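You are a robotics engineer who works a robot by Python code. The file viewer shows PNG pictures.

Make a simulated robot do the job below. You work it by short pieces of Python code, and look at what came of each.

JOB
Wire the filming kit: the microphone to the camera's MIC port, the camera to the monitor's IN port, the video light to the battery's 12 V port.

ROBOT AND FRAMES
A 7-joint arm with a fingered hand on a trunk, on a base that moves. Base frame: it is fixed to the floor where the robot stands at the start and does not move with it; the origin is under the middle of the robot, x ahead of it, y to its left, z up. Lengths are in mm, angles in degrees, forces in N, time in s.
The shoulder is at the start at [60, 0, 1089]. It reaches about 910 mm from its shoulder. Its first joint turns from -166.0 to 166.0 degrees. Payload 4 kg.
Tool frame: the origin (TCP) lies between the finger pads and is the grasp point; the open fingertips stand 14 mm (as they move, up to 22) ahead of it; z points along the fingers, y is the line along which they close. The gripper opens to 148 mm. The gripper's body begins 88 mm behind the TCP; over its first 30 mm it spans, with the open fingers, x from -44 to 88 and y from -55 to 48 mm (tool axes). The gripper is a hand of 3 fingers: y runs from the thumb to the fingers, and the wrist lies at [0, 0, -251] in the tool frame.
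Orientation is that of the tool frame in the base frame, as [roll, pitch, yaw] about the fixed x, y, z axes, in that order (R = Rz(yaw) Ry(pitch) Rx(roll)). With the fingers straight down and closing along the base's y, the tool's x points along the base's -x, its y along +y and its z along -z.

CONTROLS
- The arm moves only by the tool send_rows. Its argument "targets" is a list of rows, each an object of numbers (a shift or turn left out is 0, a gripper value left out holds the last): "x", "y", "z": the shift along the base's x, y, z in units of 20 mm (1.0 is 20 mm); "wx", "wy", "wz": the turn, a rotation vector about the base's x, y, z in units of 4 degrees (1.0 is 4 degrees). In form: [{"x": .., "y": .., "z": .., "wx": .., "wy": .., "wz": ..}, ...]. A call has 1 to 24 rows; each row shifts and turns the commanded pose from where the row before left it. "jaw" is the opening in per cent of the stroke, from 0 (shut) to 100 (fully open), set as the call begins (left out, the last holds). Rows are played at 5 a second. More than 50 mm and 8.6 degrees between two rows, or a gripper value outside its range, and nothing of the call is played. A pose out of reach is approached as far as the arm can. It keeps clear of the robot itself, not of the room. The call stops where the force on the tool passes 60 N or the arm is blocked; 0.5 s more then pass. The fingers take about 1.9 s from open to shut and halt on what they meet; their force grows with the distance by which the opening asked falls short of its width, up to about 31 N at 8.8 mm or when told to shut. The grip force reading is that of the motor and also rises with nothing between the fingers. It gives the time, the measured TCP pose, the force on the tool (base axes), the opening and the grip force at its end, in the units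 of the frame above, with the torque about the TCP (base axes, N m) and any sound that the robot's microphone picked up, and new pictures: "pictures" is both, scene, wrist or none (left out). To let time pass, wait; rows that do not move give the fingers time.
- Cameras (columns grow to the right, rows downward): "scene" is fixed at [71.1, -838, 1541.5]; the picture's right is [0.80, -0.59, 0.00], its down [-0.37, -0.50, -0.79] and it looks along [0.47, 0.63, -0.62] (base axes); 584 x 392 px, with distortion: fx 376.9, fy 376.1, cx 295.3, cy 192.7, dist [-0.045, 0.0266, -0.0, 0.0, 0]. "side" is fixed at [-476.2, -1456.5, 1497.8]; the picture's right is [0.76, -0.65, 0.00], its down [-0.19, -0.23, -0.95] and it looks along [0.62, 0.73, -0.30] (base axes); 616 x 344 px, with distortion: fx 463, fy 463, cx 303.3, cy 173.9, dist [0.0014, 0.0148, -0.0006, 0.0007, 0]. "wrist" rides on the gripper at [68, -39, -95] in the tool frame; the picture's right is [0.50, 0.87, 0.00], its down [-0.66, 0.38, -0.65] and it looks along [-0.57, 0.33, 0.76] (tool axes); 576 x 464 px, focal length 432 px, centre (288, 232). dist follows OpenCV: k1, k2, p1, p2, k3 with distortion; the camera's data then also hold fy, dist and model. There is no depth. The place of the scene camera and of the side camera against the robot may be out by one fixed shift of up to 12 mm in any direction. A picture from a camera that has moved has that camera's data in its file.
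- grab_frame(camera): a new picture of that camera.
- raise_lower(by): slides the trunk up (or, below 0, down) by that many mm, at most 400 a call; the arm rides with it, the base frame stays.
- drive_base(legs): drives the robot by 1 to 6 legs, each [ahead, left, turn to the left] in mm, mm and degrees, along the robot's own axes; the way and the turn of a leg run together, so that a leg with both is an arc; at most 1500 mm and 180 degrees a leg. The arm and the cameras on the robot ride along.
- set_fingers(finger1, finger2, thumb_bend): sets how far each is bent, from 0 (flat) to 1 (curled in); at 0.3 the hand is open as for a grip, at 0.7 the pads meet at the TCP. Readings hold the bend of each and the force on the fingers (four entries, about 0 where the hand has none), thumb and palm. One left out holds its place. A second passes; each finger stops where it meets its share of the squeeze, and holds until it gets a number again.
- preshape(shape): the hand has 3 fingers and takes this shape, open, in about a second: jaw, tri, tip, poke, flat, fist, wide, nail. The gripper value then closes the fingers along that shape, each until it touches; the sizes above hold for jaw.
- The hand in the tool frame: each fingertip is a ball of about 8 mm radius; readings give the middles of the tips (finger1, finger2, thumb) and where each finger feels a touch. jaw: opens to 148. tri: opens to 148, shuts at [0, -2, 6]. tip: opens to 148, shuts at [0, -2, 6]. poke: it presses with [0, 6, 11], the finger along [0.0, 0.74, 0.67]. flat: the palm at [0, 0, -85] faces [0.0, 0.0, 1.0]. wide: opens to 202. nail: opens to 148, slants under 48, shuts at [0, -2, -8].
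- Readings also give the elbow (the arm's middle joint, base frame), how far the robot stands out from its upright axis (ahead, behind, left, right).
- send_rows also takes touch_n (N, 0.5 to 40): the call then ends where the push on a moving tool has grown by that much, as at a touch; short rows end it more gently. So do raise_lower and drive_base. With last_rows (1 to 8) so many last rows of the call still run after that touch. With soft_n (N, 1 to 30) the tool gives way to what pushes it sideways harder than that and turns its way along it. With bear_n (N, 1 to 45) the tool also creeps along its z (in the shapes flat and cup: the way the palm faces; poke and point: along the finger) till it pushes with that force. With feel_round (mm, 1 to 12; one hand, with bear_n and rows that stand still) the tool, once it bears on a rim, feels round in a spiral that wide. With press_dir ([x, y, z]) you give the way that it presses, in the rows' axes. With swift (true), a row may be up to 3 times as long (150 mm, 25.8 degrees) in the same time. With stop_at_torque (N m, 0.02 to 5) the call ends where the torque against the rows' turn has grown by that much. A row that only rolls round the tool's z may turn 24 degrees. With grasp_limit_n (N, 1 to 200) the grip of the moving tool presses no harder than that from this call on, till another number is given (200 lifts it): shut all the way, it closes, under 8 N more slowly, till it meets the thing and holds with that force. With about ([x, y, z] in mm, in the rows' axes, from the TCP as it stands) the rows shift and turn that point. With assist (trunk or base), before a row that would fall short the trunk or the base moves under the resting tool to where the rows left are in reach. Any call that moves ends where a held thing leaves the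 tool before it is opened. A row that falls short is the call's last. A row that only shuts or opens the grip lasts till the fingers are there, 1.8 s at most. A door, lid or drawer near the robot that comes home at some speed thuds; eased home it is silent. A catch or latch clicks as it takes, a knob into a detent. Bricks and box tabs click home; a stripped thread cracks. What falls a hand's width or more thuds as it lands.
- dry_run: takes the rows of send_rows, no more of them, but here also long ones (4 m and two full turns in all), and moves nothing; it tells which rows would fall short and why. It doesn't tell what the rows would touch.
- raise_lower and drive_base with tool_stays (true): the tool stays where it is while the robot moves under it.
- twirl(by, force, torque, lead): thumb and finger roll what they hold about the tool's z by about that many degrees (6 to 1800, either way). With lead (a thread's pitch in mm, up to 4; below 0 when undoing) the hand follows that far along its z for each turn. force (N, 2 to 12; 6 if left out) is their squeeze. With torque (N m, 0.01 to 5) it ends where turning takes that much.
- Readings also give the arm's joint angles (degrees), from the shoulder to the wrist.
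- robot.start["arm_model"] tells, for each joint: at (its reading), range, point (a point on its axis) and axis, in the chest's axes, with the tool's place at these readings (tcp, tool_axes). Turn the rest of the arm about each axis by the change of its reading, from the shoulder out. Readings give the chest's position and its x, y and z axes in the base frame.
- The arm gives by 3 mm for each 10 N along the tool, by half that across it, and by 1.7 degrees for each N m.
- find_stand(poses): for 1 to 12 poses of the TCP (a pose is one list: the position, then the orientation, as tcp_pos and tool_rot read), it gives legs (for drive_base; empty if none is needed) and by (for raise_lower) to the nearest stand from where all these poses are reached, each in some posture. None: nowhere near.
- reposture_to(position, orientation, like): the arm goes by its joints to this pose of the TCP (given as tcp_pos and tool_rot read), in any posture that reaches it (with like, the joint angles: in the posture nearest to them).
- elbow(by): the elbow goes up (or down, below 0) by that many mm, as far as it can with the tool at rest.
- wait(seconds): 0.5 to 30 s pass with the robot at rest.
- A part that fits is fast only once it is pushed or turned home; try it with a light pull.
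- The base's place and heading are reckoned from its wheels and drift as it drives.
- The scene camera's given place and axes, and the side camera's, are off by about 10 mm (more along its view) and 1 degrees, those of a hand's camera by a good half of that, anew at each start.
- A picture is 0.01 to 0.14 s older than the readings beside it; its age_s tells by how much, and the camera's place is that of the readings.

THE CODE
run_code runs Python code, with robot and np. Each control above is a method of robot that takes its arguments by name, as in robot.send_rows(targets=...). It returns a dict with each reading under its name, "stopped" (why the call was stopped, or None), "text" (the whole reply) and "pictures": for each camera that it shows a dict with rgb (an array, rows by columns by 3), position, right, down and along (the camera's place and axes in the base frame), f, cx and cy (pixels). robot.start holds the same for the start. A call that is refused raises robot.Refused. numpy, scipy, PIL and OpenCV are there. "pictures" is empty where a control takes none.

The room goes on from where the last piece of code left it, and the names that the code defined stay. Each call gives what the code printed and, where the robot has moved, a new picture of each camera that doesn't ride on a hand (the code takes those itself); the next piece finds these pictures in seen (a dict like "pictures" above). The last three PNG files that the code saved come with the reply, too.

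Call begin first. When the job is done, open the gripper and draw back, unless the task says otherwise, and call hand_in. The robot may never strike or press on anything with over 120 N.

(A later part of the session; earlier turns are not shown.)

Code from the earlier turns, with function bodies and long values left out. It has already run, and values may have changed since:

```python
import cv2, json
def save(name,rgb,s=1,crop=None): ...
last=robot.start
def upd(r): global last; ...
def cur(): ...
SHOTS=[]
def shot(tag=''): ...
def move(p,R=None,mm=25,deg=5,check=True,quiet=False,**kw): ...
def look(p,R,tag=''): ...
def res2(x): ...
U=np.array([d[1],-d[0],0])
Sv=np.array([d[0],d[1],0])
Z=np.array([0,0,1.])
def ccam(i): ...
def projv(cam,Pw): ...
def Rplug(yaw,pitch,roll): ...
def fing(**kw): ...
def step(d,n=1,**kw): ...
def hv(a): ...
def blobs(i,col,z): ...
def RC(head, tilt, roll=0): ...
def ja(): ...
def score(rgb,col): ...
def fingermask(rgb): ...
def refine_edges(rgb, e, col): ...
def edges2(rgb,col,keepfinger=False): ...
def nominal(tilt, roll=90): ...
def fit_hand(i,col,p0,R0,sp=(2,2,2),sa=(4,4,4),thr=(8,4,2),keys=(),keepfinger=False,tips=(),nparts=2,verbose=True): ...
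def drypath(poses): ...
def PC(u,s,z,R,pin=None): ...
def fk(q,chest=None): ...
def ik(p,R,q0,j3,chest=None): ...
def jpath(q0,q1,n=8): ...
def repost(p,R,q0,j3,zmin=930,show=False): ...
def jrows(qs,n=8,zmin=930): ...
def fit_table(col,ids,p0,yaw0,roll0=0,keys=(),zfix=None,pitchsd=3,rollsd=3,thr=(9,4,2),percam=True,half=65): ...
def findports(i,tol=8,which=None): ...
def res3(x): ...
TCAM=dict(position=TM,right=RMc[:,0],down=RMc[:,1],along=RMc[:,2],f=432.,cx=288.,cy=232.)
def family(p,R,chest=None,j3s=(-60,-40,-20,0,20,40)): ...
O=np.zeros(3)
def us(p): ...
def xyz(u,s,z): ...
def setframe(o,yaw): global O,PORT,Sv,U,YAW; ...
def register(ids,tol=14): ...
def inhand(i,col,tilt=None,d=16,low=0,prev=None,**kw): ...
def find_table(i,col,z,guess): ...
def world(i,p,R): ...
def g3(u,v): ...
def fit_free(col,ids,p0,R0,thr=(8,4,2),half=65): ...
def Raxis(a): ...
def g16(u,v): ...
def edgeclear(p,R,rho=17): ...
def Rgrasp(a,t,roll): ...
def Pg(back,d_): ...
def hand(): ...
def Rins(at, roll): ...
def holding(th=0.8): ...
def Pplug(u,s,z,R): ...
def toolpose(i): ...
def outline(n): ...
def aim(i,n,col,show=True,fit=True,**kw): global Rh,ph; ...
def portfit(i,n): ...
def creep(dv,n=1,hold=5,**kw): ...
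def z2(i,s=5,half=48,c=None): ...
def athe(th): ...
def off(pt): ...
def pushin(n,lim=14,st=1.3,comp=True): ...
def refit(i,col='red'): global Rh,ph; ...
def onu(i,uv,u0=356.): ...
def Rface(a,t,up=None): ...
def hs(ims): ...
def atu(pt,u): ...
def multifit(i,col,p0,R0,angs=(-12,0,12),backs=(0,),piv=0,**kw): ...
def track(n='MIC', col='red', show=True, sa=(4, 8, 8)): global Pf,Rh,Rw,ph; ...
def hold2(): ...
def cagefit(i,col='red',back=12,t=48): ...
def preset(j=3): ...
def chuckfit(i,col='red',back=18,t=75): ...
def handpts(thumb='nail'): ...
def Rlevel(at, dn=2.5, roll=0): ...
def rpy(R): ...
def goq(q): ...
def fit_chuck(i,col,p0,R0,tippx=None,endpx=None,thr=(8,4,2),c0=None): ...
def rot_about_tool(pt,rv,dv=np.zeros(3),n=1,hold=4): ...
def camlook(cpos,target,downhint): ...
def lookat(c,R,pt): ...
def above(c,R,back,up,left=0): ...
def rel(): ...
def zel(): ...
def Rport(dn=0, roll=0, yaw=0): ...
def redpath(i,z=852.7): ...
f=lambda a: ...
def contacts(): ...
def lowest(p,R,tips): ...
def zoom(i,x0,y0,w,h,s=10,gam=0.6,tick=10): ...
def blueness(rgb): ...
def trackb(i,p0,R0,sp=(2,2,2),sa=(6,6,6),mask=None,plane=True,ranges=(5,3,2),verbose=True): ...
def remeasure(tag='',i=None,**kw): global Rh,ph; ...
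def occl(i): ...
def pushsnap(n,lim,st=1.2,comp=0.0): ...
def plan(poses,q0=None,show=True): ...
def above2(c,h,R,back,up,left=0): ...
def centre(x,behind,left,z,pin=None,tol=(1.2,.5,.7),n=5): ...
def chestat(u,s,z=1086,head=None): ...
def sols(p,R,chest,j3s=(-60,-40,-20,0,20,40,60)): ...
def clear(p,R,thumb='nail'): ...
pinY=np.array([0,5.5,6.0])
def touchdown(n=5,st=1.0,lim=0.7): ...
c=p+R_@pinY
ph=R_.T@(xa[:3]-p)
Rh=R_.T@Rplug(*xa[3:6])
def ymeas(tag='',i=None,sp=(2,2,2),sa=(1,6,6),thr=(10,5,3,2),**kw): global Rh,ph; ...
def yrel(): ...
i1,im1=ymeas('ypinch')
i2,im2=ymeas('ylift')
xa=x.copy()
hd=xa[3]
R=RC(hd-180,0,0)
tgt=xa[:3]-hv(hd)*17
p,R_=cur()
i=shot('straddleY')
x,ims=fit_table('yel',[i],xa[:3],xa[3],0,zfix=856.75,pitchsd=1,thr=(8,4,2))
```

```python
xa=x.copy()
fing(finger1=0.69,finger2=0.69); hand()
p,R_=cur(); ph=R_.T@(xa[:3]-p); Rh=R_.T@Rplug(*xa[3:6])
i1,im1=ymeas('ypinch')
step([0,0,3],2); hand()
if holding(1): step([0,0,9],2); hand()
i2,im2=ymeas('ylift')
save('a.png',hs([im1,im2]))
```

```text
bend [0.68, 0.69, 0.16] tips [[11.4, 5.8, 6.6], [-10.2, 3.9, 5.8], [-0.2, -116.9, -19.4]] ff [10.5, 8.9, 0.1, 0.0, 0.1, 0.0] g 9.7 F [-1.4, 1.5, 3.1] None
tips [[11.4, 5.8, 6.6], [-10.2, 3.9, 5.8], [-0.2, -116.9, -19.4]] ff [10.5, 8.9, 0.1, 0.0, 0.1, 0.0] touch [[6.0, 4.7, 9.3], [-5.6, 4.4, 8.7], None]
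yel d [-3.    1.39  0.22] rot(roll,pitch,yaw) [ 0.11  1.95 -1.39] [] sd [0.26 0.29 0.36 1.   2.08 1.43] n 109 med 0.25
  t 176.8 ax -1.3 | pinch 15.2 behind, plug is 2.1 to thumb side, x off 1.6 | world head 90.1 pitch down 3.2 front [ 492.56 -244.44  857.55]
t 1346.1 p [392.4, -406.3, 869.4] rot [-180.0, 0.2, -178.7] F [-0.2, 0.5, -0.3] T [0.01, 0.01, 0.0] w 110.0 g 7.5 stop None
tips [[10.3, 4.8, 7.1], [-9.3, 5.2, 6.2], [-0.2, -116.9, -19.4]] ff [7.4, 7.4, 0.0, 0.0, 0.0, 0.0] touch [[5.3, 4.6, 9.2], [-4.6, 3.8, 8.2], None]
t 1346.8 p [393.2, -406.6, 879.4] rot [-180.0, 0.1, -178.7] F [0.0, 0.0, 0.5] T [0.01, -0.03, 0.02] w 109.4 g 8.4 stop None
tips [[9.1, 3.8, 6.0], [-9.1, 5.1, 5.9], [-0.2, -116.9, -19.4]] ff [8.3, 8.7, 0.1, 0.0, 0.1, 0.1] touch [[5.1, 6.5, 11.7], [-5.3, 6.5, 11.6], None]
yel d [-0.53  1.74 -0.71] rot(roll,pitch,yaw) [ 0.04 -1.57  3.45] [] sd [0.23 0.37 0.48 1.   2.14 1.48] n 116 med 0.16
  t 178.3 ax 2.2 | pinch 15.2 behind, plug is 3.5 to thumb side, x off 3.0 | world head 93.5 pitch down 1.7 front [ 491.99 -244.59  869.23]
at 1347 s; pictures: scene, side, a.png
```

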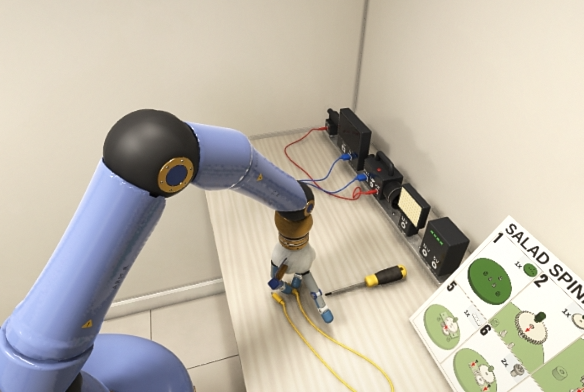

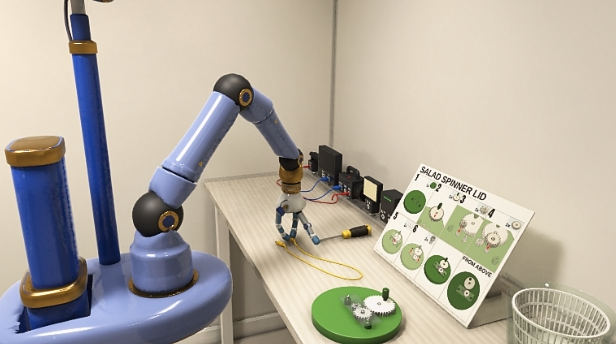

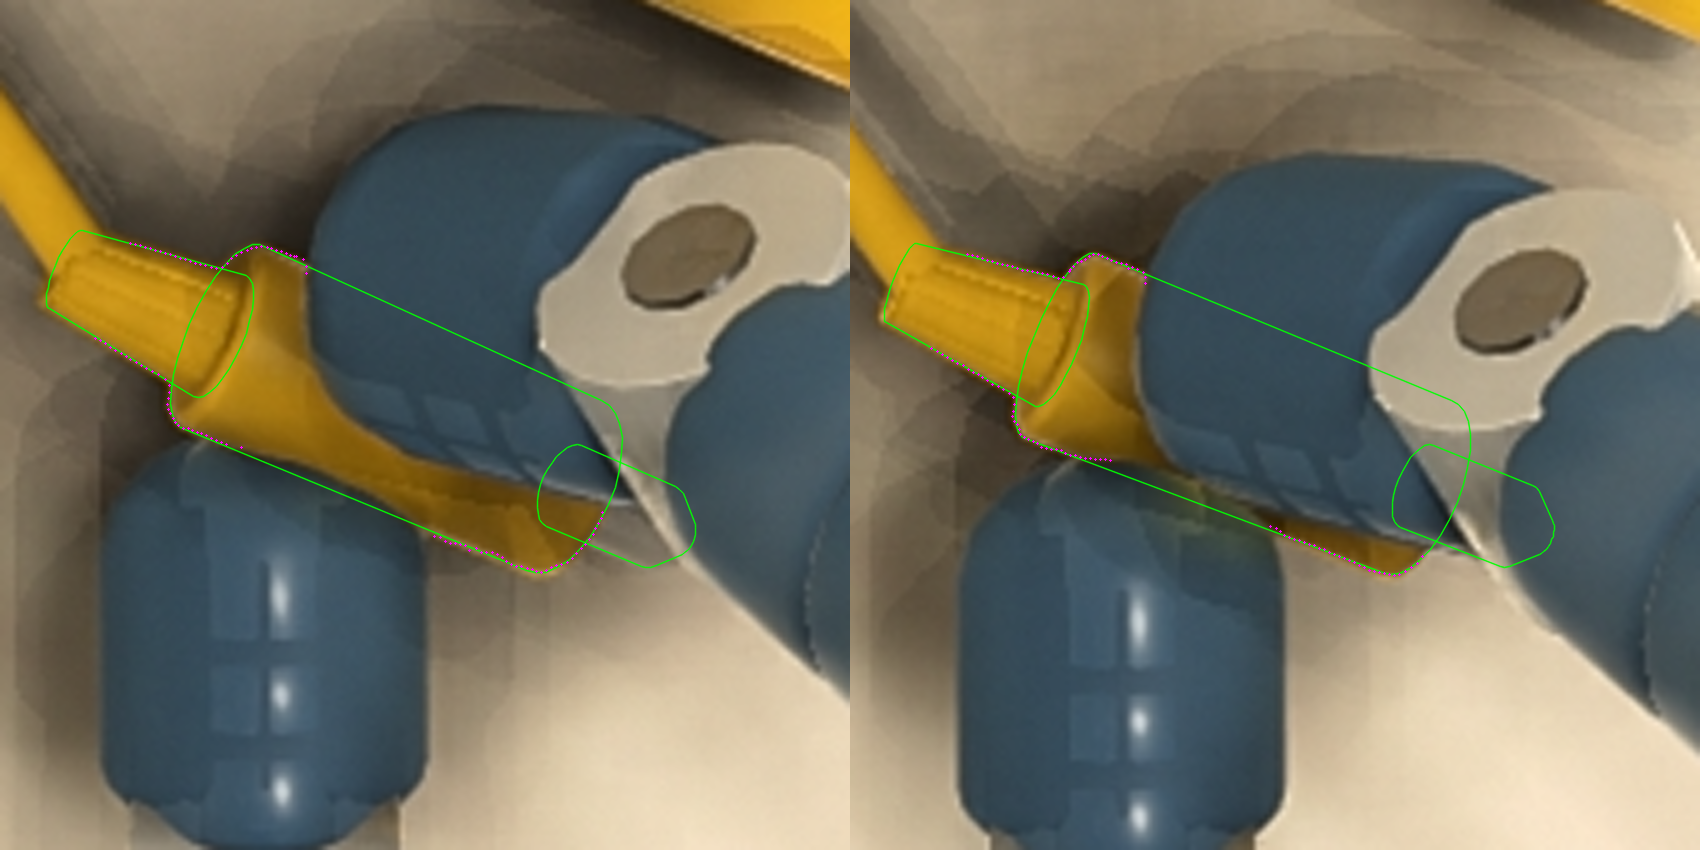

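```python
pinN=np.array([0,4.5,11.7])
def carry(u,s,z,head,tilt=0,**kw):
    R=RC(head-180,tilt,0); r=move(xyz(u,s,z)-R@pinN,R,**kw); hand(); ja(); return holding(1.5)
ok=carry(490,-190,878,70,mm=20,deg=6)
ok=ok and carry(480,-125,878,20,mm=20,deg=6)
ok=ok and carry(505,-105,875,-30,mm=20,deg=6)
ok=ok and carry(600,-140,868,-38,mm=20,deg=6)
i=shot('moved'); save('a.png',SHOTS[i]['cam']['rgb'],1.6)
```

```text
t 1348.1 p [402.2, -338.8, 888.0] rot [-179.8, -0.2, 160.0] F [-1.2, -0.2, -0.7] T [-0.01, 0.03, 0.01] w 109.4 g 8.2 stop None
tips [[9.1, 3.8, 6.0], [-9.1, 5.1, 5.9], [-0.2, -116.9, -19.4]] ff [8.4, 8.6, 0.0, 0.0, 0.0, 0.0] touch [[5.6, 6.2, 12.0], [-4.9, 6.5, 11.5], None]
J [-31.4, 36.3, 5.8, 97.6, -4.8, 46.6, -48.7] elbow [ 290.44 -357.33 1338.15]
t 1350.3 p [411.0, -271.5, 890.8] rot [179.8, 0.0, 110.0] F [-0.1, 0.2, -1.1] T [-0.01, -0.03, 0.02] w 109.2 g 8.8 stop None
tips [[10.3, 3.9, 6.0], [-9.1, 5.1, 5.9], [-0.2, -116.9, -19.4]] ff [8.5, 8.5, 0.1, 0.1, 0.0, 0.1] touch [[4.4, 5.6, 12.3], [-4.8, 6.8, 12.0], None]
J [-46.3, 40.1, -5.3, 89.8, 4.4, 50.1, 1.4] elbow [ 265.18 -301.94 1322.85]
t 1352.5 p [440.6, -254.7, 887.3] rot [-179.8, 0.1, 60.1] F [-0.8, 0.6, 0.4] T [0.0, 0.01, 0.02] w 109.0 g 8.4 stop None
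tips [[10.3, 3.9, 6.0], [-8.9, 6.1, 7.4], [-0.2, -116.9, -19.4]] ff [8.2, 8.4, 0.0, 0.1, 0.1, 0.1] touch [[4.9, 5.7, 13.3], [-5.3, 7.3, 11.1], None]
J [-53.8, 47.1, -17.7, 79.5, 15.6, 56.0, 44.3] elbow [ 264.68 -263.39 1291.35]
t 1354.3 p [519.9, -319.9, 881.0] rot [179.9, -0.3, 52.2] F [-1.0, -0.5, -0.8] T [0.01, 0.04, 0.01] w 109.0 g 8.2 stop None
tips [[10.3, 3.9, 6.0], [-7.9, 5.0, 5.5], [-0.2, -116.9, -19.4]] ff [8.1, 8.1, 0.1, 0.1, 0.0, 0.1] touch [[6.7, 6.3, 12.6], [-4.3, 6.3, 11.1], None]
J [-43.2, 56.9, -18.5, 61.4, 17.3, 63.8, 44.8] elbow [ 322.16 -280.89 1239.55]
at 1354 s; pictures: scene, side, a.png
```

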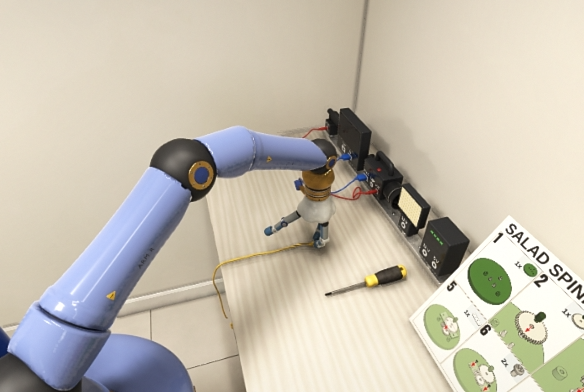

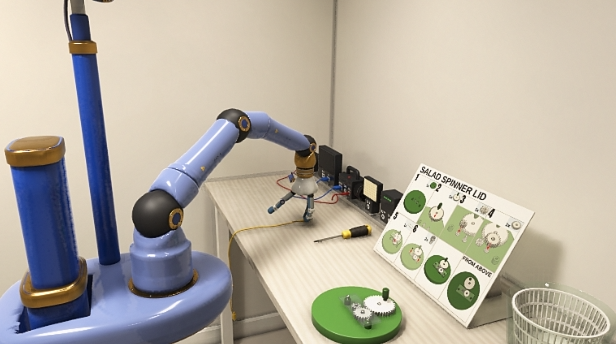

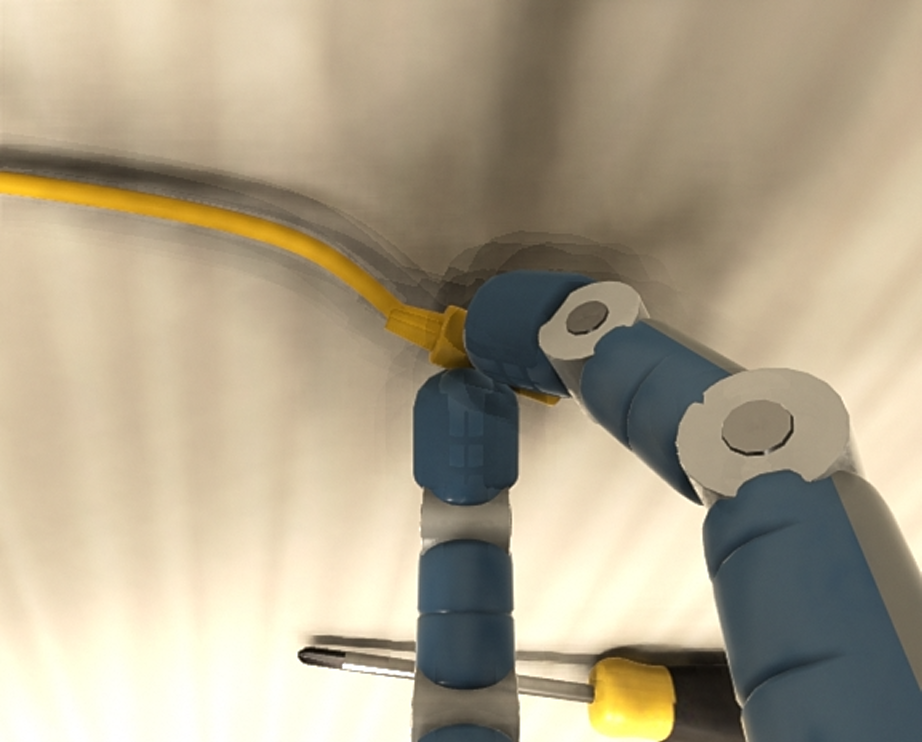

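```python
def carry(u,s,z,head,tilt=0,**kw):
    R=RC(head-180,tilt,0); r=move(xyz(u,s,z)-R@pinN,R,**kw); hand(); ja(); return holding(1.5)
ok=holding(1.5); hand()
ok=ok and carry(640,-170,1000,-30,-28,mm=35,deg=6)
ok=ok and carry(690,-180,1200,-15,-55,mm=40,deg=6)
ok=ok and carry(700,-190,1380,0,-72,mm=35,deg=6)
ok=ok and carry(700,-190,1490,0,-80,mm=30,deg=6)
```

```text
tips [[10.3, 3.9, 6.0], [-7.9, 5.0, 5.5], [-0.2, -116.9, -19.4]] ff [8.1, 8.1, 0.1, 0.1, 0.0, 0.1] touch [[6.7, 6.3, 12.6], [-4.3, 6.3, 11.1], None]
t 1359.1 p [545.9, -357.2, 1007.4] rot [152.0, 0.0, 59.5] F [0.6, -0.6, 0.2] T [0.0, 0.03, 0.0] w 109.1 g 8.2 stop None
tips [[10.3, 3.9, 6.0], [-7.9, 5.0, 5.5], [-0.2, -116.9, -19.4]] ff [8.0, 8.0, 0.0, 0.0, 0.0, 0.0] touch [[6.4, 6.2, 12.5], [-3.8, 7.3, 11.1], None]
J [-58.7, 40.3, -32.3, 78.8, -0.7, 46.2, 49.0] elbow [ 238.6  -277.59 1323.75]
t 1360.8 p [585.3, -384.0, 1203.6] rot [125.1, 0.0, 75.0] F [-0.5, -0.4, -0.2] T [0.0, 0.02, 0.01] w 109.1 g 8.8 stop None
tips [[10.3, 3.9, 6.0], [-7.9, 5.0, 5.5], [-0.2, -116.9, -19.4]] ff [8.1, 7.9, 0.0, 0.0, 0.0, 0.1] touch [[6.1, 5.4, 13.4], [-3.5, 7.0, 11.2], None]
J [-67.8, 24.7, -42.8, 84.0, -19.0, 29.7, 44.5] elbow [ 180.11 -334.27 1379.25]
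t 1362.5 p [590.8, -400.2, 1380.6] rot [107.8, 0.1, 89.8] F [0.7, 1.0, 0.8] T [0.04, 0.02, -0.01] w 109.1 g 8.0 stop None
tips [[9.2, 4.9, 5.3], [-7.9, 5.0, 5.5], [-0.2, -116.9, -19.4]] ff [8.2, 7.9, 0.0, 0.0, 0.1, 0.1] touch [[6.4, 6.3, 13.3], [-4.2, 6.3, 11.9], None]
J [-54.1, 12.3, -30.3, 77.2, -11.8, 21.1, 18.8] elbow [ 168.73 -404.06 1408.65]
t 1363.9 p [593.0, -399.2, 1485.0] rot [100.1, 0.1, 90.1] F [0.6, 0.2, 0.3] T [-0.03, 0.01, 0.02] w 109.1 g 7.8 stop None
tips [[9.2, 4.9, 5.3], [-7.9, 5.0, 5.5], [-0.2, -116.9, -19.4]] ff [8.1, 8.0, 0.0, 0.0, 0.1, 0.1] touch [[6.1, 6.7, 14.0], [-5.2, 6.7, 13.0], None]
J [-48.8, 14.6, -26.7, 60.5, -7.2, 27.2, 13.6] elbow [ 183.88 -399.53 1402.65]
at 1364 s; pictures: scene, side
```

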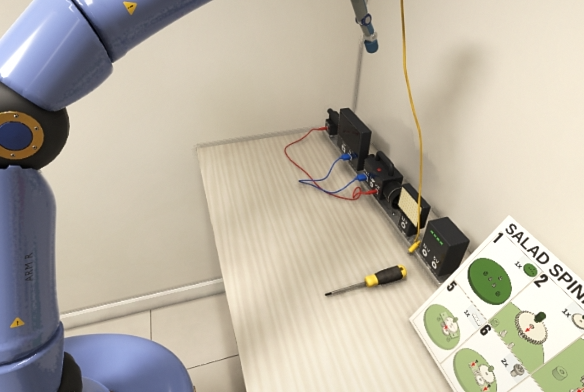

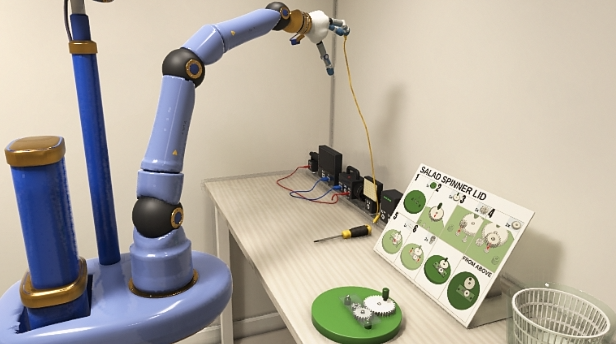

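```python
ok=holding(1.5); hand()
ok=ok and carry(620,-130,1400,-5,-70,mm=30,deg=6)
ok=ok and carry(600,-210,1230,-35,-48,mm=40,deg=7)
mid1={k:robot.grab_frame(camera=k)['pictures'][k]['rgb'] for k in('scene','side')}
ok=ok and carry(570,-340,1040,-72,-22,mm=45,deg=8)
ok=ok and carry(550,-460,885,-105,0,mm=40,deg=8)
save('a.png',hs([mid1['scene'],mid1['side']]),1.5)
```

```text
tips [[9.2, 4.9, 5.3], [-7.9, 5.0, 5.5], [-0.2, -116.9, -19.4]] ff [8.1, 8.0, 0.0, 0.0, 0.1, 0.1] touch [[6.1, 6.7, 14.0], [-5.2, 6.7, 13.0], None]
t 1368.7 p [534.5, -317.6, 1400.9] rot [109.8, 0.3, 85.2] F [0.2, -1.0, 0.0] T [-0.02, -0.03, -0.03] w 109.0 g 8.2 stop None
tips [[9.2, 4.9, 5.3], [-8.1, 6.2, 5.1], [-0.2, -116.9, -19.4]] ff [7.6, 8.1, 0.0, 0.0, 0.1, 0.0] touch [[6.0, 6.5, 14.5], [-4.9, 8.4, 12.0], None]
J [-80.0, 11.2, -42.3, 74.8, -35.7, 36.9, 46.0] elbow [ 136.81 -391.03 1408.05]
t 1370.6 p [491.9, -382.9, 1235.9] rot [132.1, 0.0, 54.8] F [-0.1, -0.5, -0.6] T [-0.02, 0.0, 0.01] w 109.0 g 8.1 stop None
tips [[9.2, 4.9, 5.3], [-8.1, 6.2, 5.1], [-0.2, -116.9, -19.4]] ff [7.7, 7.9, 0.0, 0.0, 0.1, 0.0] touch [[6.1, 7.1, 13.8], [-4.3, 7.7, 12.0], None]
J [-78.3, 19.7, -43.9, 80.3, -29.2, 59.3, 65.9] elbow [ 148.87 -345.85 1394.35]
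t 1372.5 p [430.5, -493.1, 1048.3] rot [157.8, -0.3, 17.7] F [0.1, 0.0, 1.3] T [0.01, 0.01, 0.0] w 109.0 g 7.4 stop None
tips [[10.3, 4.3, 5.6], [-8.1, 6.2, 5.1], [-0.2, -116.9, -19.4]] ff [7.8, 7.8, 0.0, 0.0, 0.1, 0.1] touch [[6.2, 6.9, 14.0], [-5.1, 7.9, 12.7], None]
J [-60.5, 27.6, -43.9, 93.2, -2.9, 60.0, 76.5] elbow [ 205.11 -332.52 1374.05]
t 1374.0 p [378.1, -606.6, 896.1] rot [-179.6, 0.0, -14.8] F [0.5, 0.0, -0.9] T [0.02, -0.02, -0.05] w 108.6 g 6.8 stop None
tips [[8.9, 3.0, 5.6], [-7.8, 7.8, 5.0], [-0.2, -116.9, -19.4]] ff [7.7, 7.8, 0.1, 0.0, 0.0, 0.0] touch [[6.2, 6.3, 15.2], [-4.8, 9.0, 12.4], None]
J [-30.1, 36.4, -36.1, 105.0, 28.5, 48.0, 66.5] elbow [ 298.34 -386.   1342.15]
at 1374 s; pictures: scene, side, a.png
```

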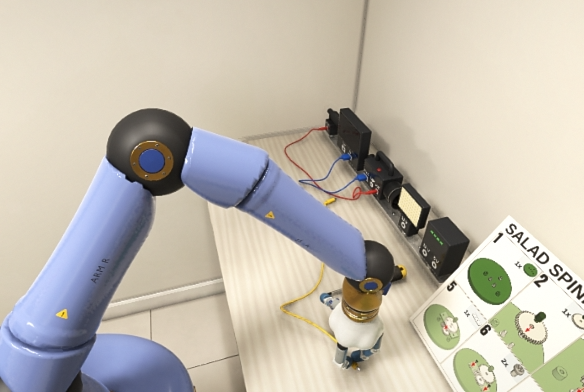

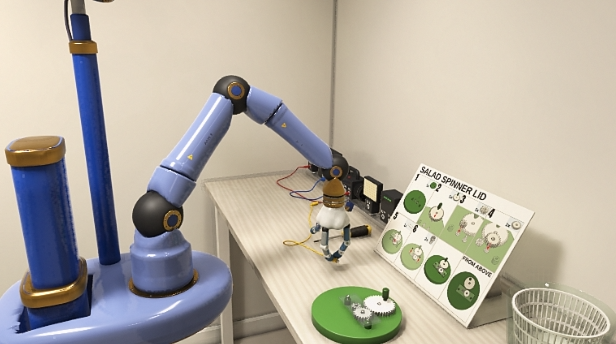

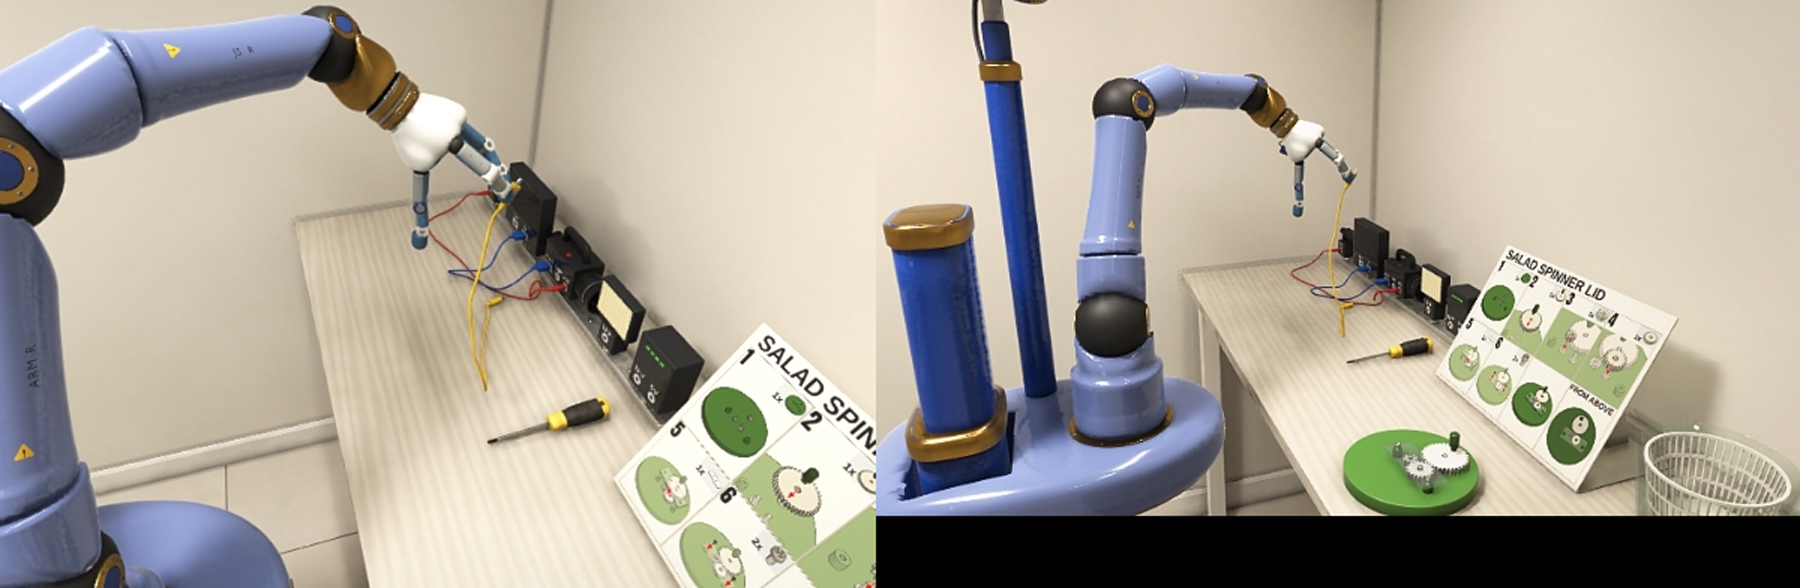

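```python
carry(580,-468,866,-100,0,mm=20,deg=6)
carry(580,-468,857.8,-100,0,mm=4,touch_n=2)
fing(finger1=0.63,finger2=0.63)
step([0,0,30],2)
i=shot('A down'); save('a.png',SHOTS[i]['cam']['rgb'],1.6)
```

```text
t 1374.9 p [405.4, -621.4, 878.0] rot [179.8, 0.1, -10.0] F [-0.1, 1.2, -0.5] T [0.0, -0.01, -0.01] w 108.6 g 7.6 stop None
tips [[8.9, 3.0, 5.6], [-7.8, 7.8, 5.0], [-0.2, -116.9, -19.4]] ff [7.8, 7.7, 0.1, 0.0, 0.1, 0.1] touch [[6.2, 5.9, 14.9], [-4.5, 8.1, 12.6], None]
J [-26.1, 41.7, -33.4, 98.2, 28.8, 48.9, 61.9] elbow [ 325.46 -387.23 1318.15]
t 1376.4 p [405.2, -624.3, 873.4] rot [179.7, -0.1, -10.0] F [0.1, 0.1, 7.4] T [-0.07, 0.0, -0.03] w 105.9 g 7.0 stop stopped in row 3: the force on the tool changed by as much as was asked; the commanded pose now lies on the row's line, as far along as the tool got
tips [[6.0, 1.3, 4.9], [-6.0, 7.9, 5.4], [-0.2, -116.9, -19.4]] ff [7.7, 7.1, 0.0, 0.0, 0.0, 0.0] touch [[2.0, 4.0, 11.7], [-2.7, 9.7, 11.4], None]
J [-25.7, 42.2, -33.0, 98.4, 29.1, 48.0, 61.5] elbow [ 327.4  -386.39 1313.95]
bend [0.62, 0.63, 0.16] tips [[18.9, 10.5, 6.0], [-19.0, 10.3, 6.3], [-0.2, -116.9, -19.4]] ff [0.1, 0.1, 0.0, 0.1, 0.0, 0.0] g 0.0 F [-0.4, -0.2, 0.8] None
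t 1378.2 p [404.1, -623.5, 901.2] rot [179.8, -0.1, -9.9] F [0.6, -0.3, -1.2] T [-0.01, 0.01, 0.01] w 116.6 g 0.1 stop None
at 1378 s; pictures: scene, side, a.png
```

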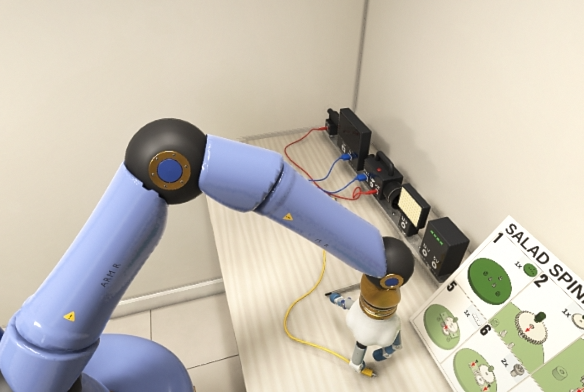

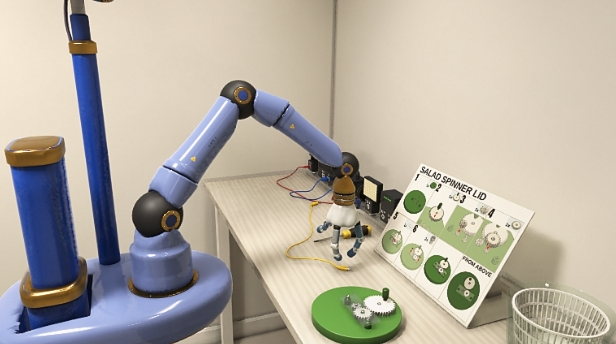

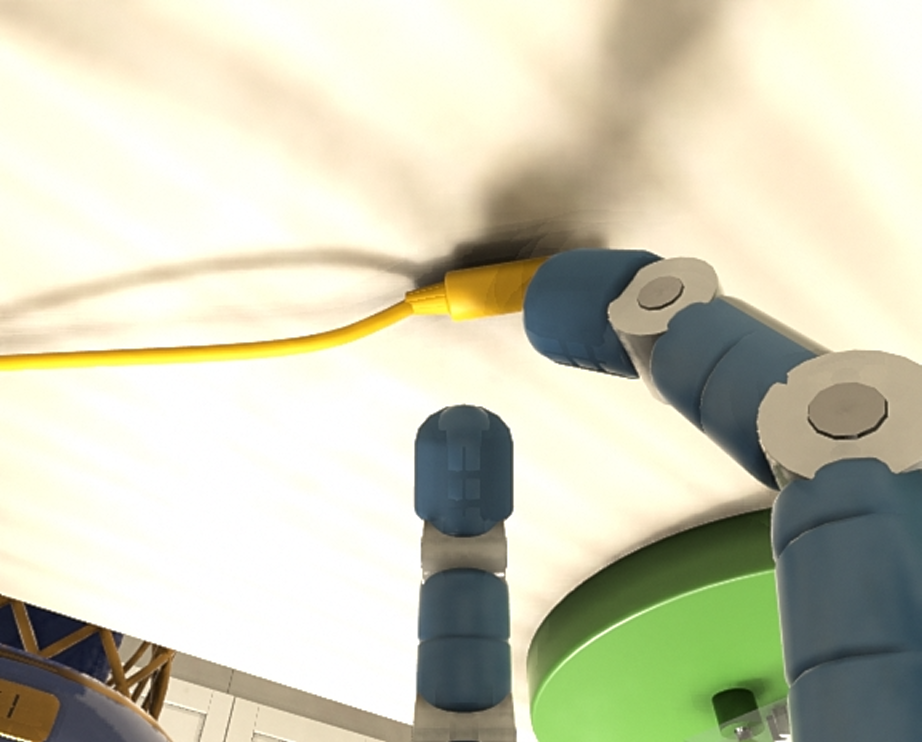

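```python
step([0,0,100],3)
fing(finger1=0.45,finger2=0.45,thumb_bend=0.45)
def topview(c,h,yaw):
    # camera looking straight down at c from height h
    Rc=np.c_[TCAM['right'],TCAM['down'],TCAM['along']]
    Rw=np.c_[hv(yaw-90),-hv(yaw),-Z]; R=Rw@Rc.T
    return c+Z*h-R@TCAM['position'],R
for yaw in(-120,-90,-60,-30,0):
    p,R=topview(xyz(560,-330,851),330,yaw); print(yaw,us(p).round(0),[ (o[0],o[2]) for o in sols(p,R,None,(-20,10)) if o[1]=='+'])
ja()
```

```text
t 1379.3 p [405.5, -622.2, 1004.4] rot [179.9, 0.0, -10.0] F [-1.0, 0.5, -0.4] T [0.0, 0.04, 0.01] w 116.5 g 0.1 stop None
bend [0.45, 0.45, 0.43] tips [[47.3, 27.2, 5.8], [-46.0, 27.5, 6.1], [-0.2, -58.4, 7.8]] ff [0.0, 0.0, 0.0, 0.0, 0.1, 0.1] g 0.0 F [0.2, 0.4, -0.6] None
-120 [ 561. -328. 1059.] [(-20, [-42, 47, -20, 59, -18, 101, -113]), (10, [-27, 46, 10, 59, -35, 106, -103])]
-90 [ 560. -327. 1059.] [(-20, [-50, 33, -20, 84, -29, 77, -126]), (10, [-30, 32, 10, 84, -43, 84, -117])]
-60 [ 558. -328. 1059.] [(-20, [-54, 19, -20, 106, -42, 55, -138]), (10, [-29, 18, 10, 106, -51, 61, -132])]
-30 [ 558. -329. 1059.] [(-20, [-50, 7, -20, 121, -52, 31, -157]), (10, [-22, 7, 10, 121, -57, 34, -153])]
0 [ 557. -330. 1059.] [(-20, [-37, 2, -20, 127, 7, 11, 113]), (10, [-8, 2, 10, 127, 2, 11, 118])]
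J [-29.2, 31.2, -38.5, 91.4, 20.9, 64.9, 67.6] elbow [ 279.28 -399.48 1357.95]
at 1380 s; pictures: scene, side
```

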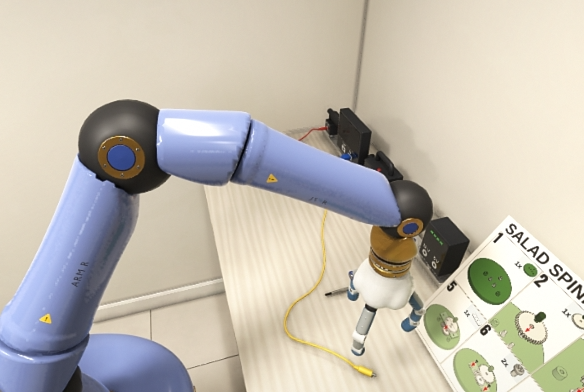

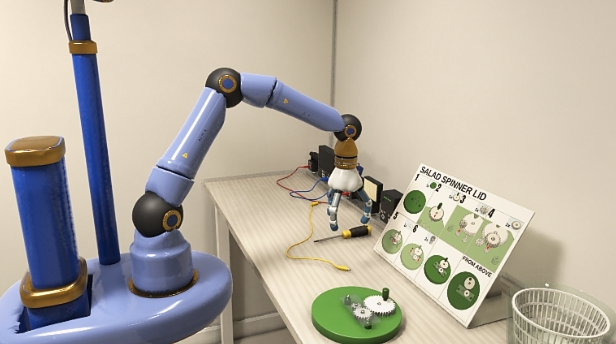

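```python
qs=plan([(xyz(570,-430,1030),RC(-200,5,0),-15),(xyz(565,-430,1030),RC(-130,10,0),0),(*topview(xyz(560,-420,851),300,-85),10)],show=False)
for q in qs: goq(q)
upd(robot.wait(seconds=0.5)); ids=[shot('top')]
ids.append(look(*topview(xyz(540,-220,851),300,-70),'top'))
ids.append(look(*topview(xyz(650,-30,851),300,-60),'top'))
def tablemap(ids,u0=330,u1=850,s0=-620,s1=150,sc=1.6,z=853):
    H,W=int((u1-u0)*sc),int((s1-s0)*sc); vv,uu=np.mgrid[:H,:W]
    P=O+(u1-vv/sc)[...,None]*U+(s1-uu/sc)[...,None]*Sv+z*Z; out=np.zeros((H,W,3),np.uint8); best=np.full((H,W),1e9)
    for i in ids:
        c=ccam(i); q=projv(c,P.reshape(-1,3)).reshape(H,W,2).astype(np.float32); im=cv2.remap(c['rgb'],q[...,0],q[...,1],cv2.INTER_LINEAR)
        fm=cv2.dilate(fingermask(c['rgb']).astype(np.uint8),np.ones((9,9),np.uint8)); m=cv2.remap(fm,q[...,0],q[...,1],cv2.INTER_NEAREST)>0
        d=np.hypot(q[...,0]-288,q[...,1]-180)+1000*m; d[(q[...,0]<0)|(q[...,0]>575)|(q[...,1]<0)|(q[...,1]>463)|((P-c['position'])@c['along']<0)]=1e9
        k=d<best; out[k]=im[k]; best[k]=d[k]
    for u in range(350,u1,50): cv2.line(out,(0,int((u1-u)*sc)),(W,int((u1-u)*sc)),(255,0,255),1) if u%100==0 else None; cv2.putText(out,str(u),(2,int((u1-u)*sc)),0,.45,(255,0,0))
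    for s in range(-600,s1,100): cv2.line(out,(int((s1-s)*sc),0),(int((s1-s)*sc),H),(255,0,255),1); cv2.putText(out,str(s),(int((s1-s)*sc),14),0,.45,(255,0,0))
    return out
save('a.png',hs([SHOTS[i]['cam']['rgb'] for i in ids]),1.1); save('b.png',tablemap(ids))
```

```text
t 1382.1 p [404.9, -588.3, 1029.6] rot [-175.1, 0.0, 70.0] F [-0.6, 0.6, -1.0] T [0.03, -0.04, -0.04] w 78.6 g 0.0 stop None
J [-15.7, 27.8, -14.6, 85.4, 7.5, 72.8, 1.7] elbow [ 277.72 -434.61 1366.75]
t 1383.6 p [402.5, -586.3, 1029.9] rot [-169.9, -0.3, 140.3] F [0.2, 0.6, 0.0] T [0.03, 0.02, -0.01] w 78.6 g 0.0 stop None
J [-10.1, 26.7, 0.2, 86.5, -9.0, 72.5, -54.9] elbow [ 277.06 -445.45 1370.55]
t 1385.2 p [399.3, -572.7, 1027.6] rot [-157.0, -34.3, -121.7] F [0.8, 0.4, -0.2] T [0.01, 0.01, 0.03] w 78.7 g 0.1 stop None
J [-18.2, 24.2, 11.7, 102.2, -49.3, 68.7, -119.5] elbow [ 253.09 -416.88 1381.35]
t 1387.9 p [442.4, -377.3, 1030.4] rot [-156.6, -34.3, -107.7] F [-1.1, 0.5, -0.6] T [0.02, -0.04, -0.01] w 78.7 g 0.0 stop None
347 [-35.6, 35.1, 19.0, 85.3, -51.0, 80.2, -117.3] [-116.5, -467.0, 1086.5]
DRY: would fall short: row 7, 8, 9 (row 7: the arm is stretched; short by 14.0 mm and 1.0 degrees; no clear posture reaches the last pose from here; it does with the base 141.0 mm ahead and 141.0 to the left; it does with the tool turned by [-3.0, -25.0, 17.0] degrees about the base axes; with assist the robot looks for a place from which the rows are in reach)
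fingertips at the last pose, as now bent (base frame): [[578.0, -273.0, 1042.0], [587.0, -196.0, 990.0], [658.0, -226.0, 1042.0]]
Traceback (most recent call last):
  File "code254", line 5, in <module>
    ids.append(look(*topview(xyz(650,-30,851),300,-60),'top'))
               ~~~~^^^^^^^^^^^^^^^^^^^^^^^^^^^^^^^^^^^^^^^^^^
  File "code5", line 5, in look
    move(p,R); upd(robot.wait(seconds=0.5)); i=shot(tag); print(i,last['joint angles'],last['chest position']); return i
    ~~~~^^^^^
  File "code4", line 21, in move
    print('DRY:',t['text']); raise RuntimeError('unreachable')
                             ^^^^^^^^^^^^^^^^^^^^^^^^^^^^^^^^^
RuntimeError: unreachable
at 1388 s; pictures: scene, side
```

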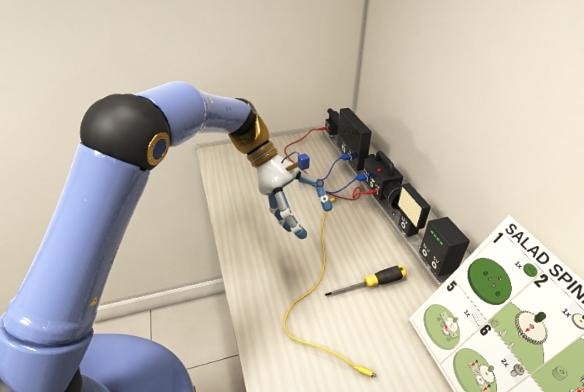

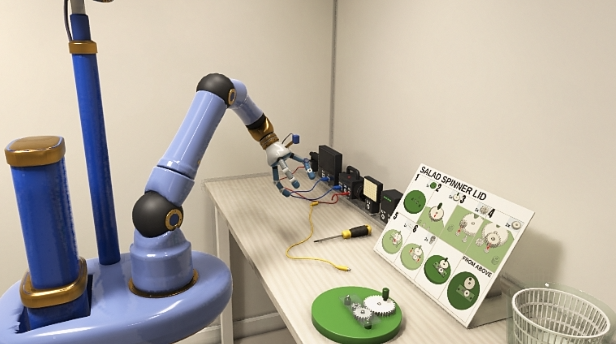

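```python
ids.append(look(xyz(620,-110,1010),RC(-25,40,-15),'top'))
def tablemap(ids,u0=330,u1=850,s0=-620,s1=150,sc=1.8,z=853):
    H,W=int((u1-u0)*sc),int((s1-s0)*sc); vv,uu=np.mgrid[:H,:W]
    P=O+(u1-vv/sc)[...,None]*U+(s1-uu/sc)[...,None]*Sv+z*Z; out=np.zeros((H,W,3),np.uint8); best=np.full((H,W),1e9)
    for i in ids:
        c=ccam(i); q=projv(c,P.reshape(-1,3)).reshape(H,W,2).astype(np.float32); im=cv2.remap(c['rgb'],q[...,0],q[...,1],cv2.INTER_LINEAR)
        fm=cv2.dilate(fingermask(c['rgb']).astype(np.uint8),np.ones((9,9),np.uint8)); m=cv2.remap(fm,q[...,0],q[...,1],cv2.INTER_NEAREST)>0
        d=np.hypot(q[...,0]-288,q[...,1]-180)+1000*m; d[(q[...,0]<0)|(q[...,0]>575)|(q[...,1]<0)|(q[...,1]>463)|((P-c['position'])@c['along']<0)]=1e9
        k=d<best; out[k]=im[k]; best[k]=d[k]
    for u in range(400,u1,100): cv2.line(out,(0,int((u1-u)*sc)),(W,int((u1-u)*sc)),(255,0,255),1); cv2.putText(out,str(u),(2,int((u1-u)*sc)),0,.45,(255,0,0))
    for s in range(-600,s1,100): cv2.line(out,(int((s1-s)*sc),0),(int((s1-s)*sc),H),(255,0,255),1); cv2.putText(out,str(s),(int((s1-s)*sc),14),0,.45,(255,0,0))
    return out
save('a.png',hs([SHOTS[i]['cam']['rgb'] for i in ids]),1.1); save('b.png',tablemap(ids))
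```

```text
t 1390.1 p [552.6, -297.2, 1008.7] rot [-140.1, -15.0, -114.9] F [-0.6, -0.1, -0.3] T [-0.01, 0.01, 0.0] w 78.7 g 0.1 stop None
348 [-40.6, 46.1, 16.3, 69.7, -59.1, 66.6, -102.1] [-116.5, -466.9, 1086.5]
at 1391 s; pictures: scene, side, a.png, b.png
```

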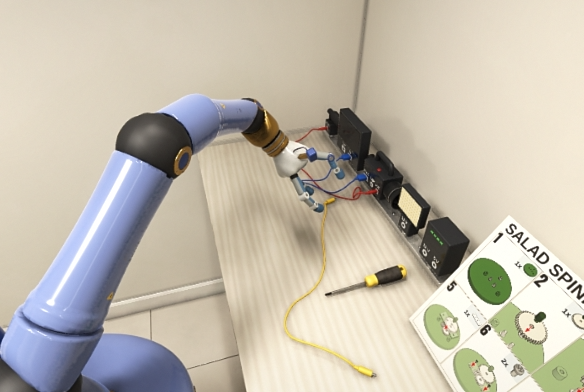

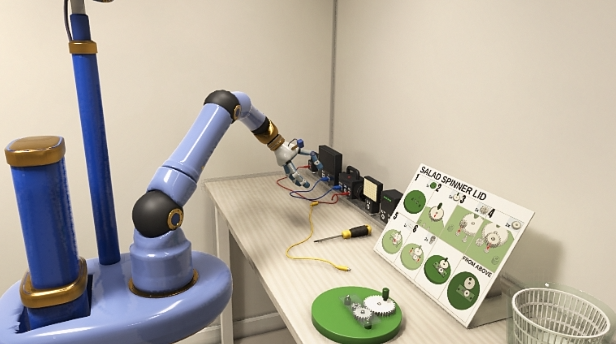

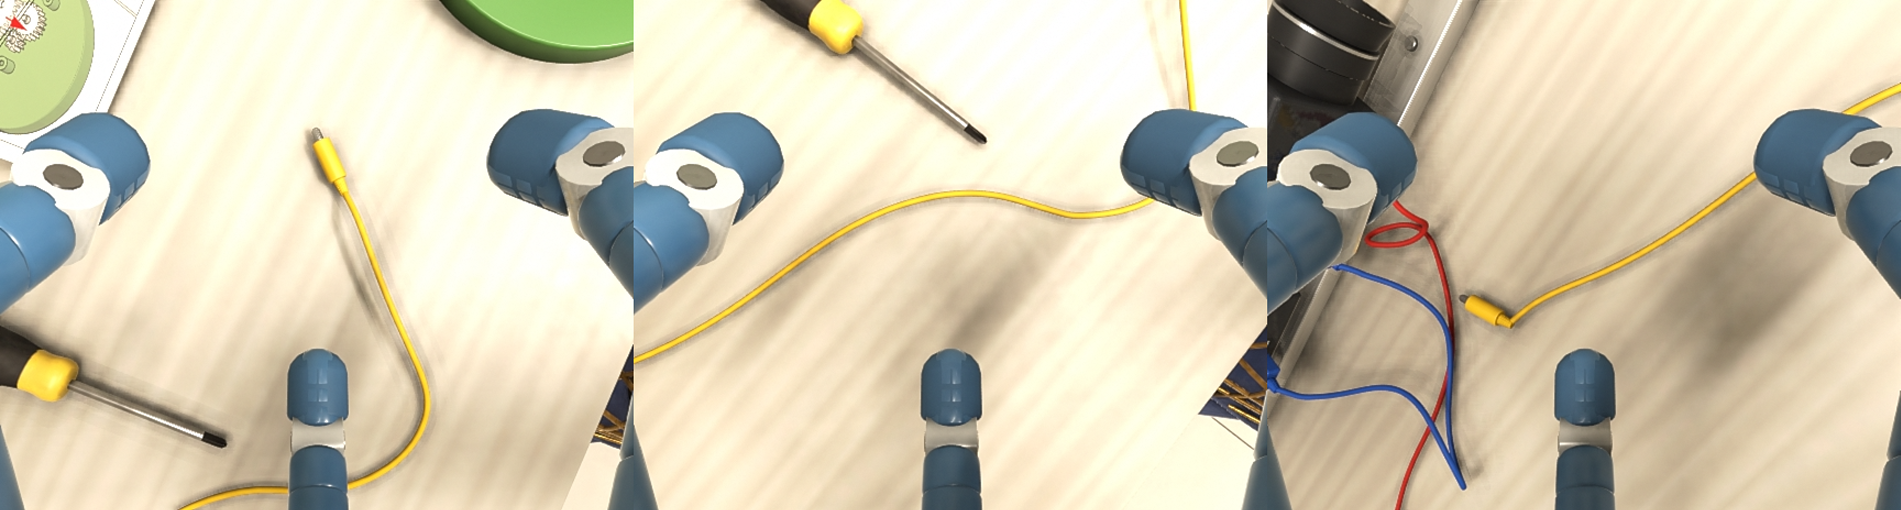

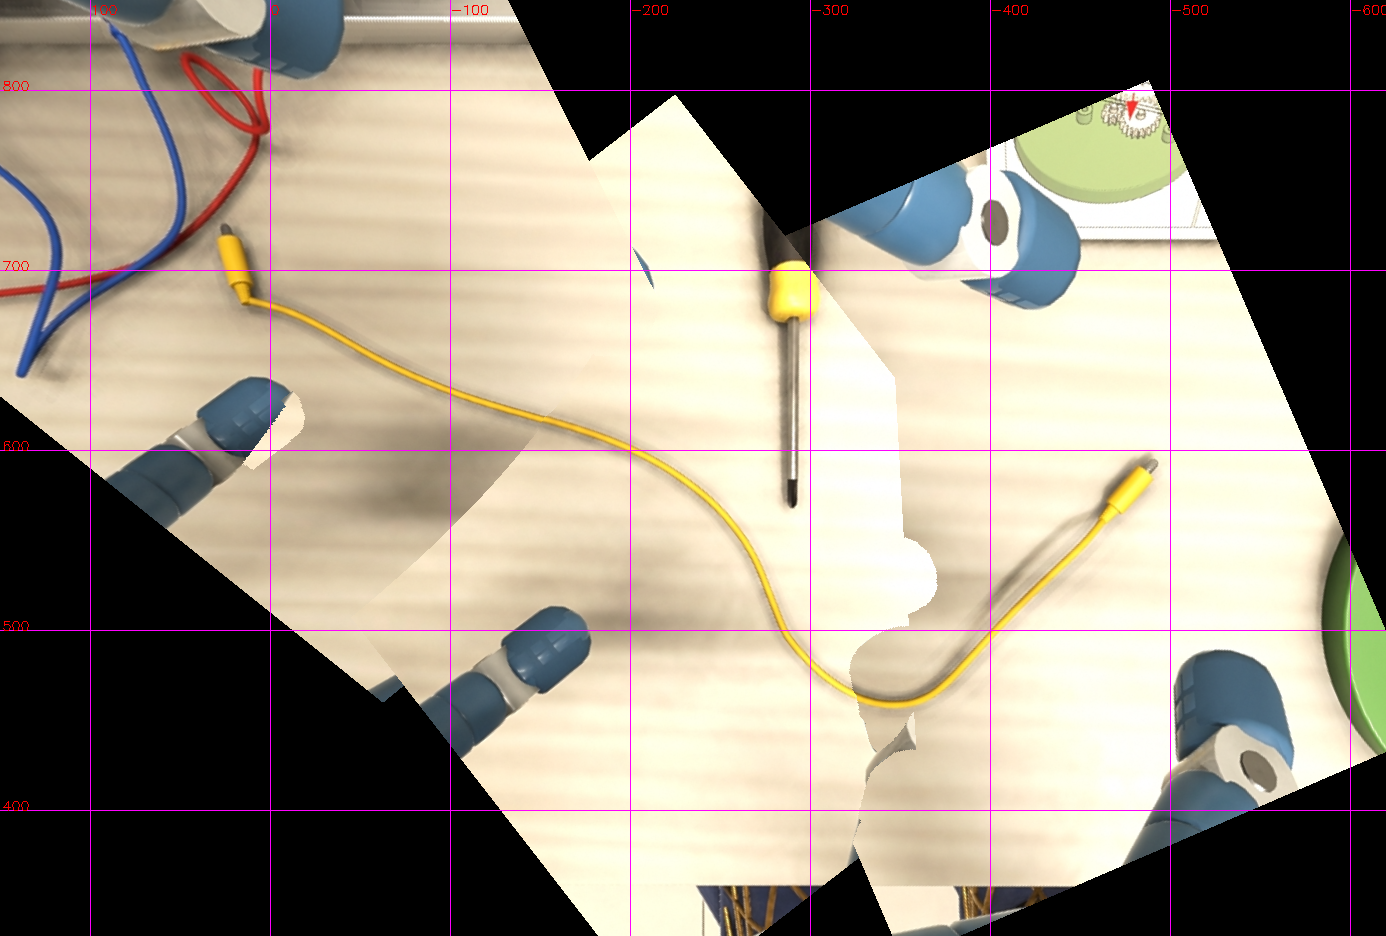

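```python
cA=xyz(587,-485,856.7); hA=-63
R0=RC(hA,25,0); R1=RC(hA,25,-22)
c=cA-hv(hA)*12
qs=plan([(xyz(570,-300,1000),RC(-45,30,-10),15),(above2(c,hA,R1,20,50,10),R1,15)],show=False)
for q in qs: goq(q)
fing(finger1=0.58,finger2=0.58,thumb_bend=0.52)
ids=[shot('yA')]
ids.append(look(above2(c,hA,R0,20,40,-3),R0,'yA'))
x,ims=fit_table('yel',ids,cA,hA,0,zfix=856.75,thr=(25,12,6,3,2)); xa=x.copy()
for b in(0.6,0.61,0.62): fing(finger1=0.635,finger2=0.635,thumb_bend=b-0.05); fing(thumb_bend=b)
save('a.png',hs([SHOTS[i]['cam']['rgb'] for i in ids]),1.6); save('b.png',hs(ims))
```

```text
t 1392.1 p [446.7, -464.7, 999.3] rot [-150.1, -10.0, -135.1] F [0.9, 0.0, -0.4] T [0.0, -0.04, 0.02] w 78.7 g 0.1 stop None
J [-23.6, 26.7, 14.9, 99.7, -46.0, 58.1, -92.7] elbow [ 261.34 -395.77 1371.65]
t 1393.5 p [402.9, -613.2, 915.5] rot [-155.1, -22.2, -152.7] F [0.3, 0.4, 0.1] T [0.0, -0.01, 0.02] w 78.7 g 0.1 stop None
J [-8.6, 39.0, 13.7, 96.8, -46.4, 63.6, -91.9] elbow [ 330.16 -433.77 1324.45]
bend [0.57, 0.57, 0.52] tips [[28.1, 16.0, 6.4], [-27.6, 16.4, 5.4], [-0.1, -41.7, 6.1]] ff [0.1, 0.0, 0.1, 0.0, 0.0, 0.0] g 0.1 F [0.4, -0.3, 0.2] None
t 1396.4 p [389.0, -621.0, 905.4] rot [-154.8, 0.1, -153.2] F [-0.2, -0.6, 0.2] T [0.02, -0.01, 0.0] w 48.8 g 0.1 stop None
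350 [-2.8, 26.8, 11.3, 117.4, -52.8, 33.3, -78.2] [-116.5, -467.1, 1087.0]
yel p [ 405.44 -645.9   856.83] us [ 587.78 -485.39  856.58] ypr [-59.39   0.7    0.02] {} med 0.17 n 330
bend [0.63, 0.63, 0.55] tips [[18.2, 9.6, 5.8], [-18.0, 10.1, 6.4], [0.0, -35.5, 6.3]] ff [0.0, 0.1, 0.0, 0.0, 0.1, 0.1] g 0.1 F [0.6, -0.4, -0.6] None
bend [0.63, 0.63, 0.6] tips [[18.2, 9.6, 5.8], [-18.0, 10.1, 6.4], [0.2, -25.5, 6.9]] ff [0.0, 0.0, 0.1, 0.0, 0.0, 0.0] g 0.1 F [0.2, -0.2, 0.3] None
bend [0.63, 0.63, 0.56] tips [[18.2, 9.6, 5.8], [-18.0, 10.1, 6.4], [-0.1, -34.7, 6.0]] ff [0.0, 0.0, 0.0, 0.0, 0.1, 0.0] g 0.1 F [0.5, 0.2, -0.1] None
bend [0.63, 0.63, 0.61] tips [[18.2, 9.6, 5.8], [-18.0, 10.1, 6.4], [-0.3, -24.8, 5.5]] ff [0.0, 0.0, 0.0, 0.0, 0.1, 0.1] g 0.1 F [0.2, -0.2, -0.3] None
bend [0.63, 0.63, 0.56] tips [[18.2, 9.6, 5.8], [-18.0, 10.1, 6.4], [0.1, -34.3, 5.8]] ff [0.0, 0.1, 0.0, 0.0, 0.1, 0.1] g 0.1 F [0.3, 0.3, 0.1] None
bend [0.63, 0.63, 0.62] tips [[18.2, 9.6, 5.8], [-18.0, 10.1, 6.4], [0.3, -23.6, 6.3]] ff [0.0, 0.0, 0.1, 0.0, 0.0, 0.1] g 0.1 F [0.2, -0.1, 0.1] None
at 1402 s; pictures: scene, side, a.png, b.png
```

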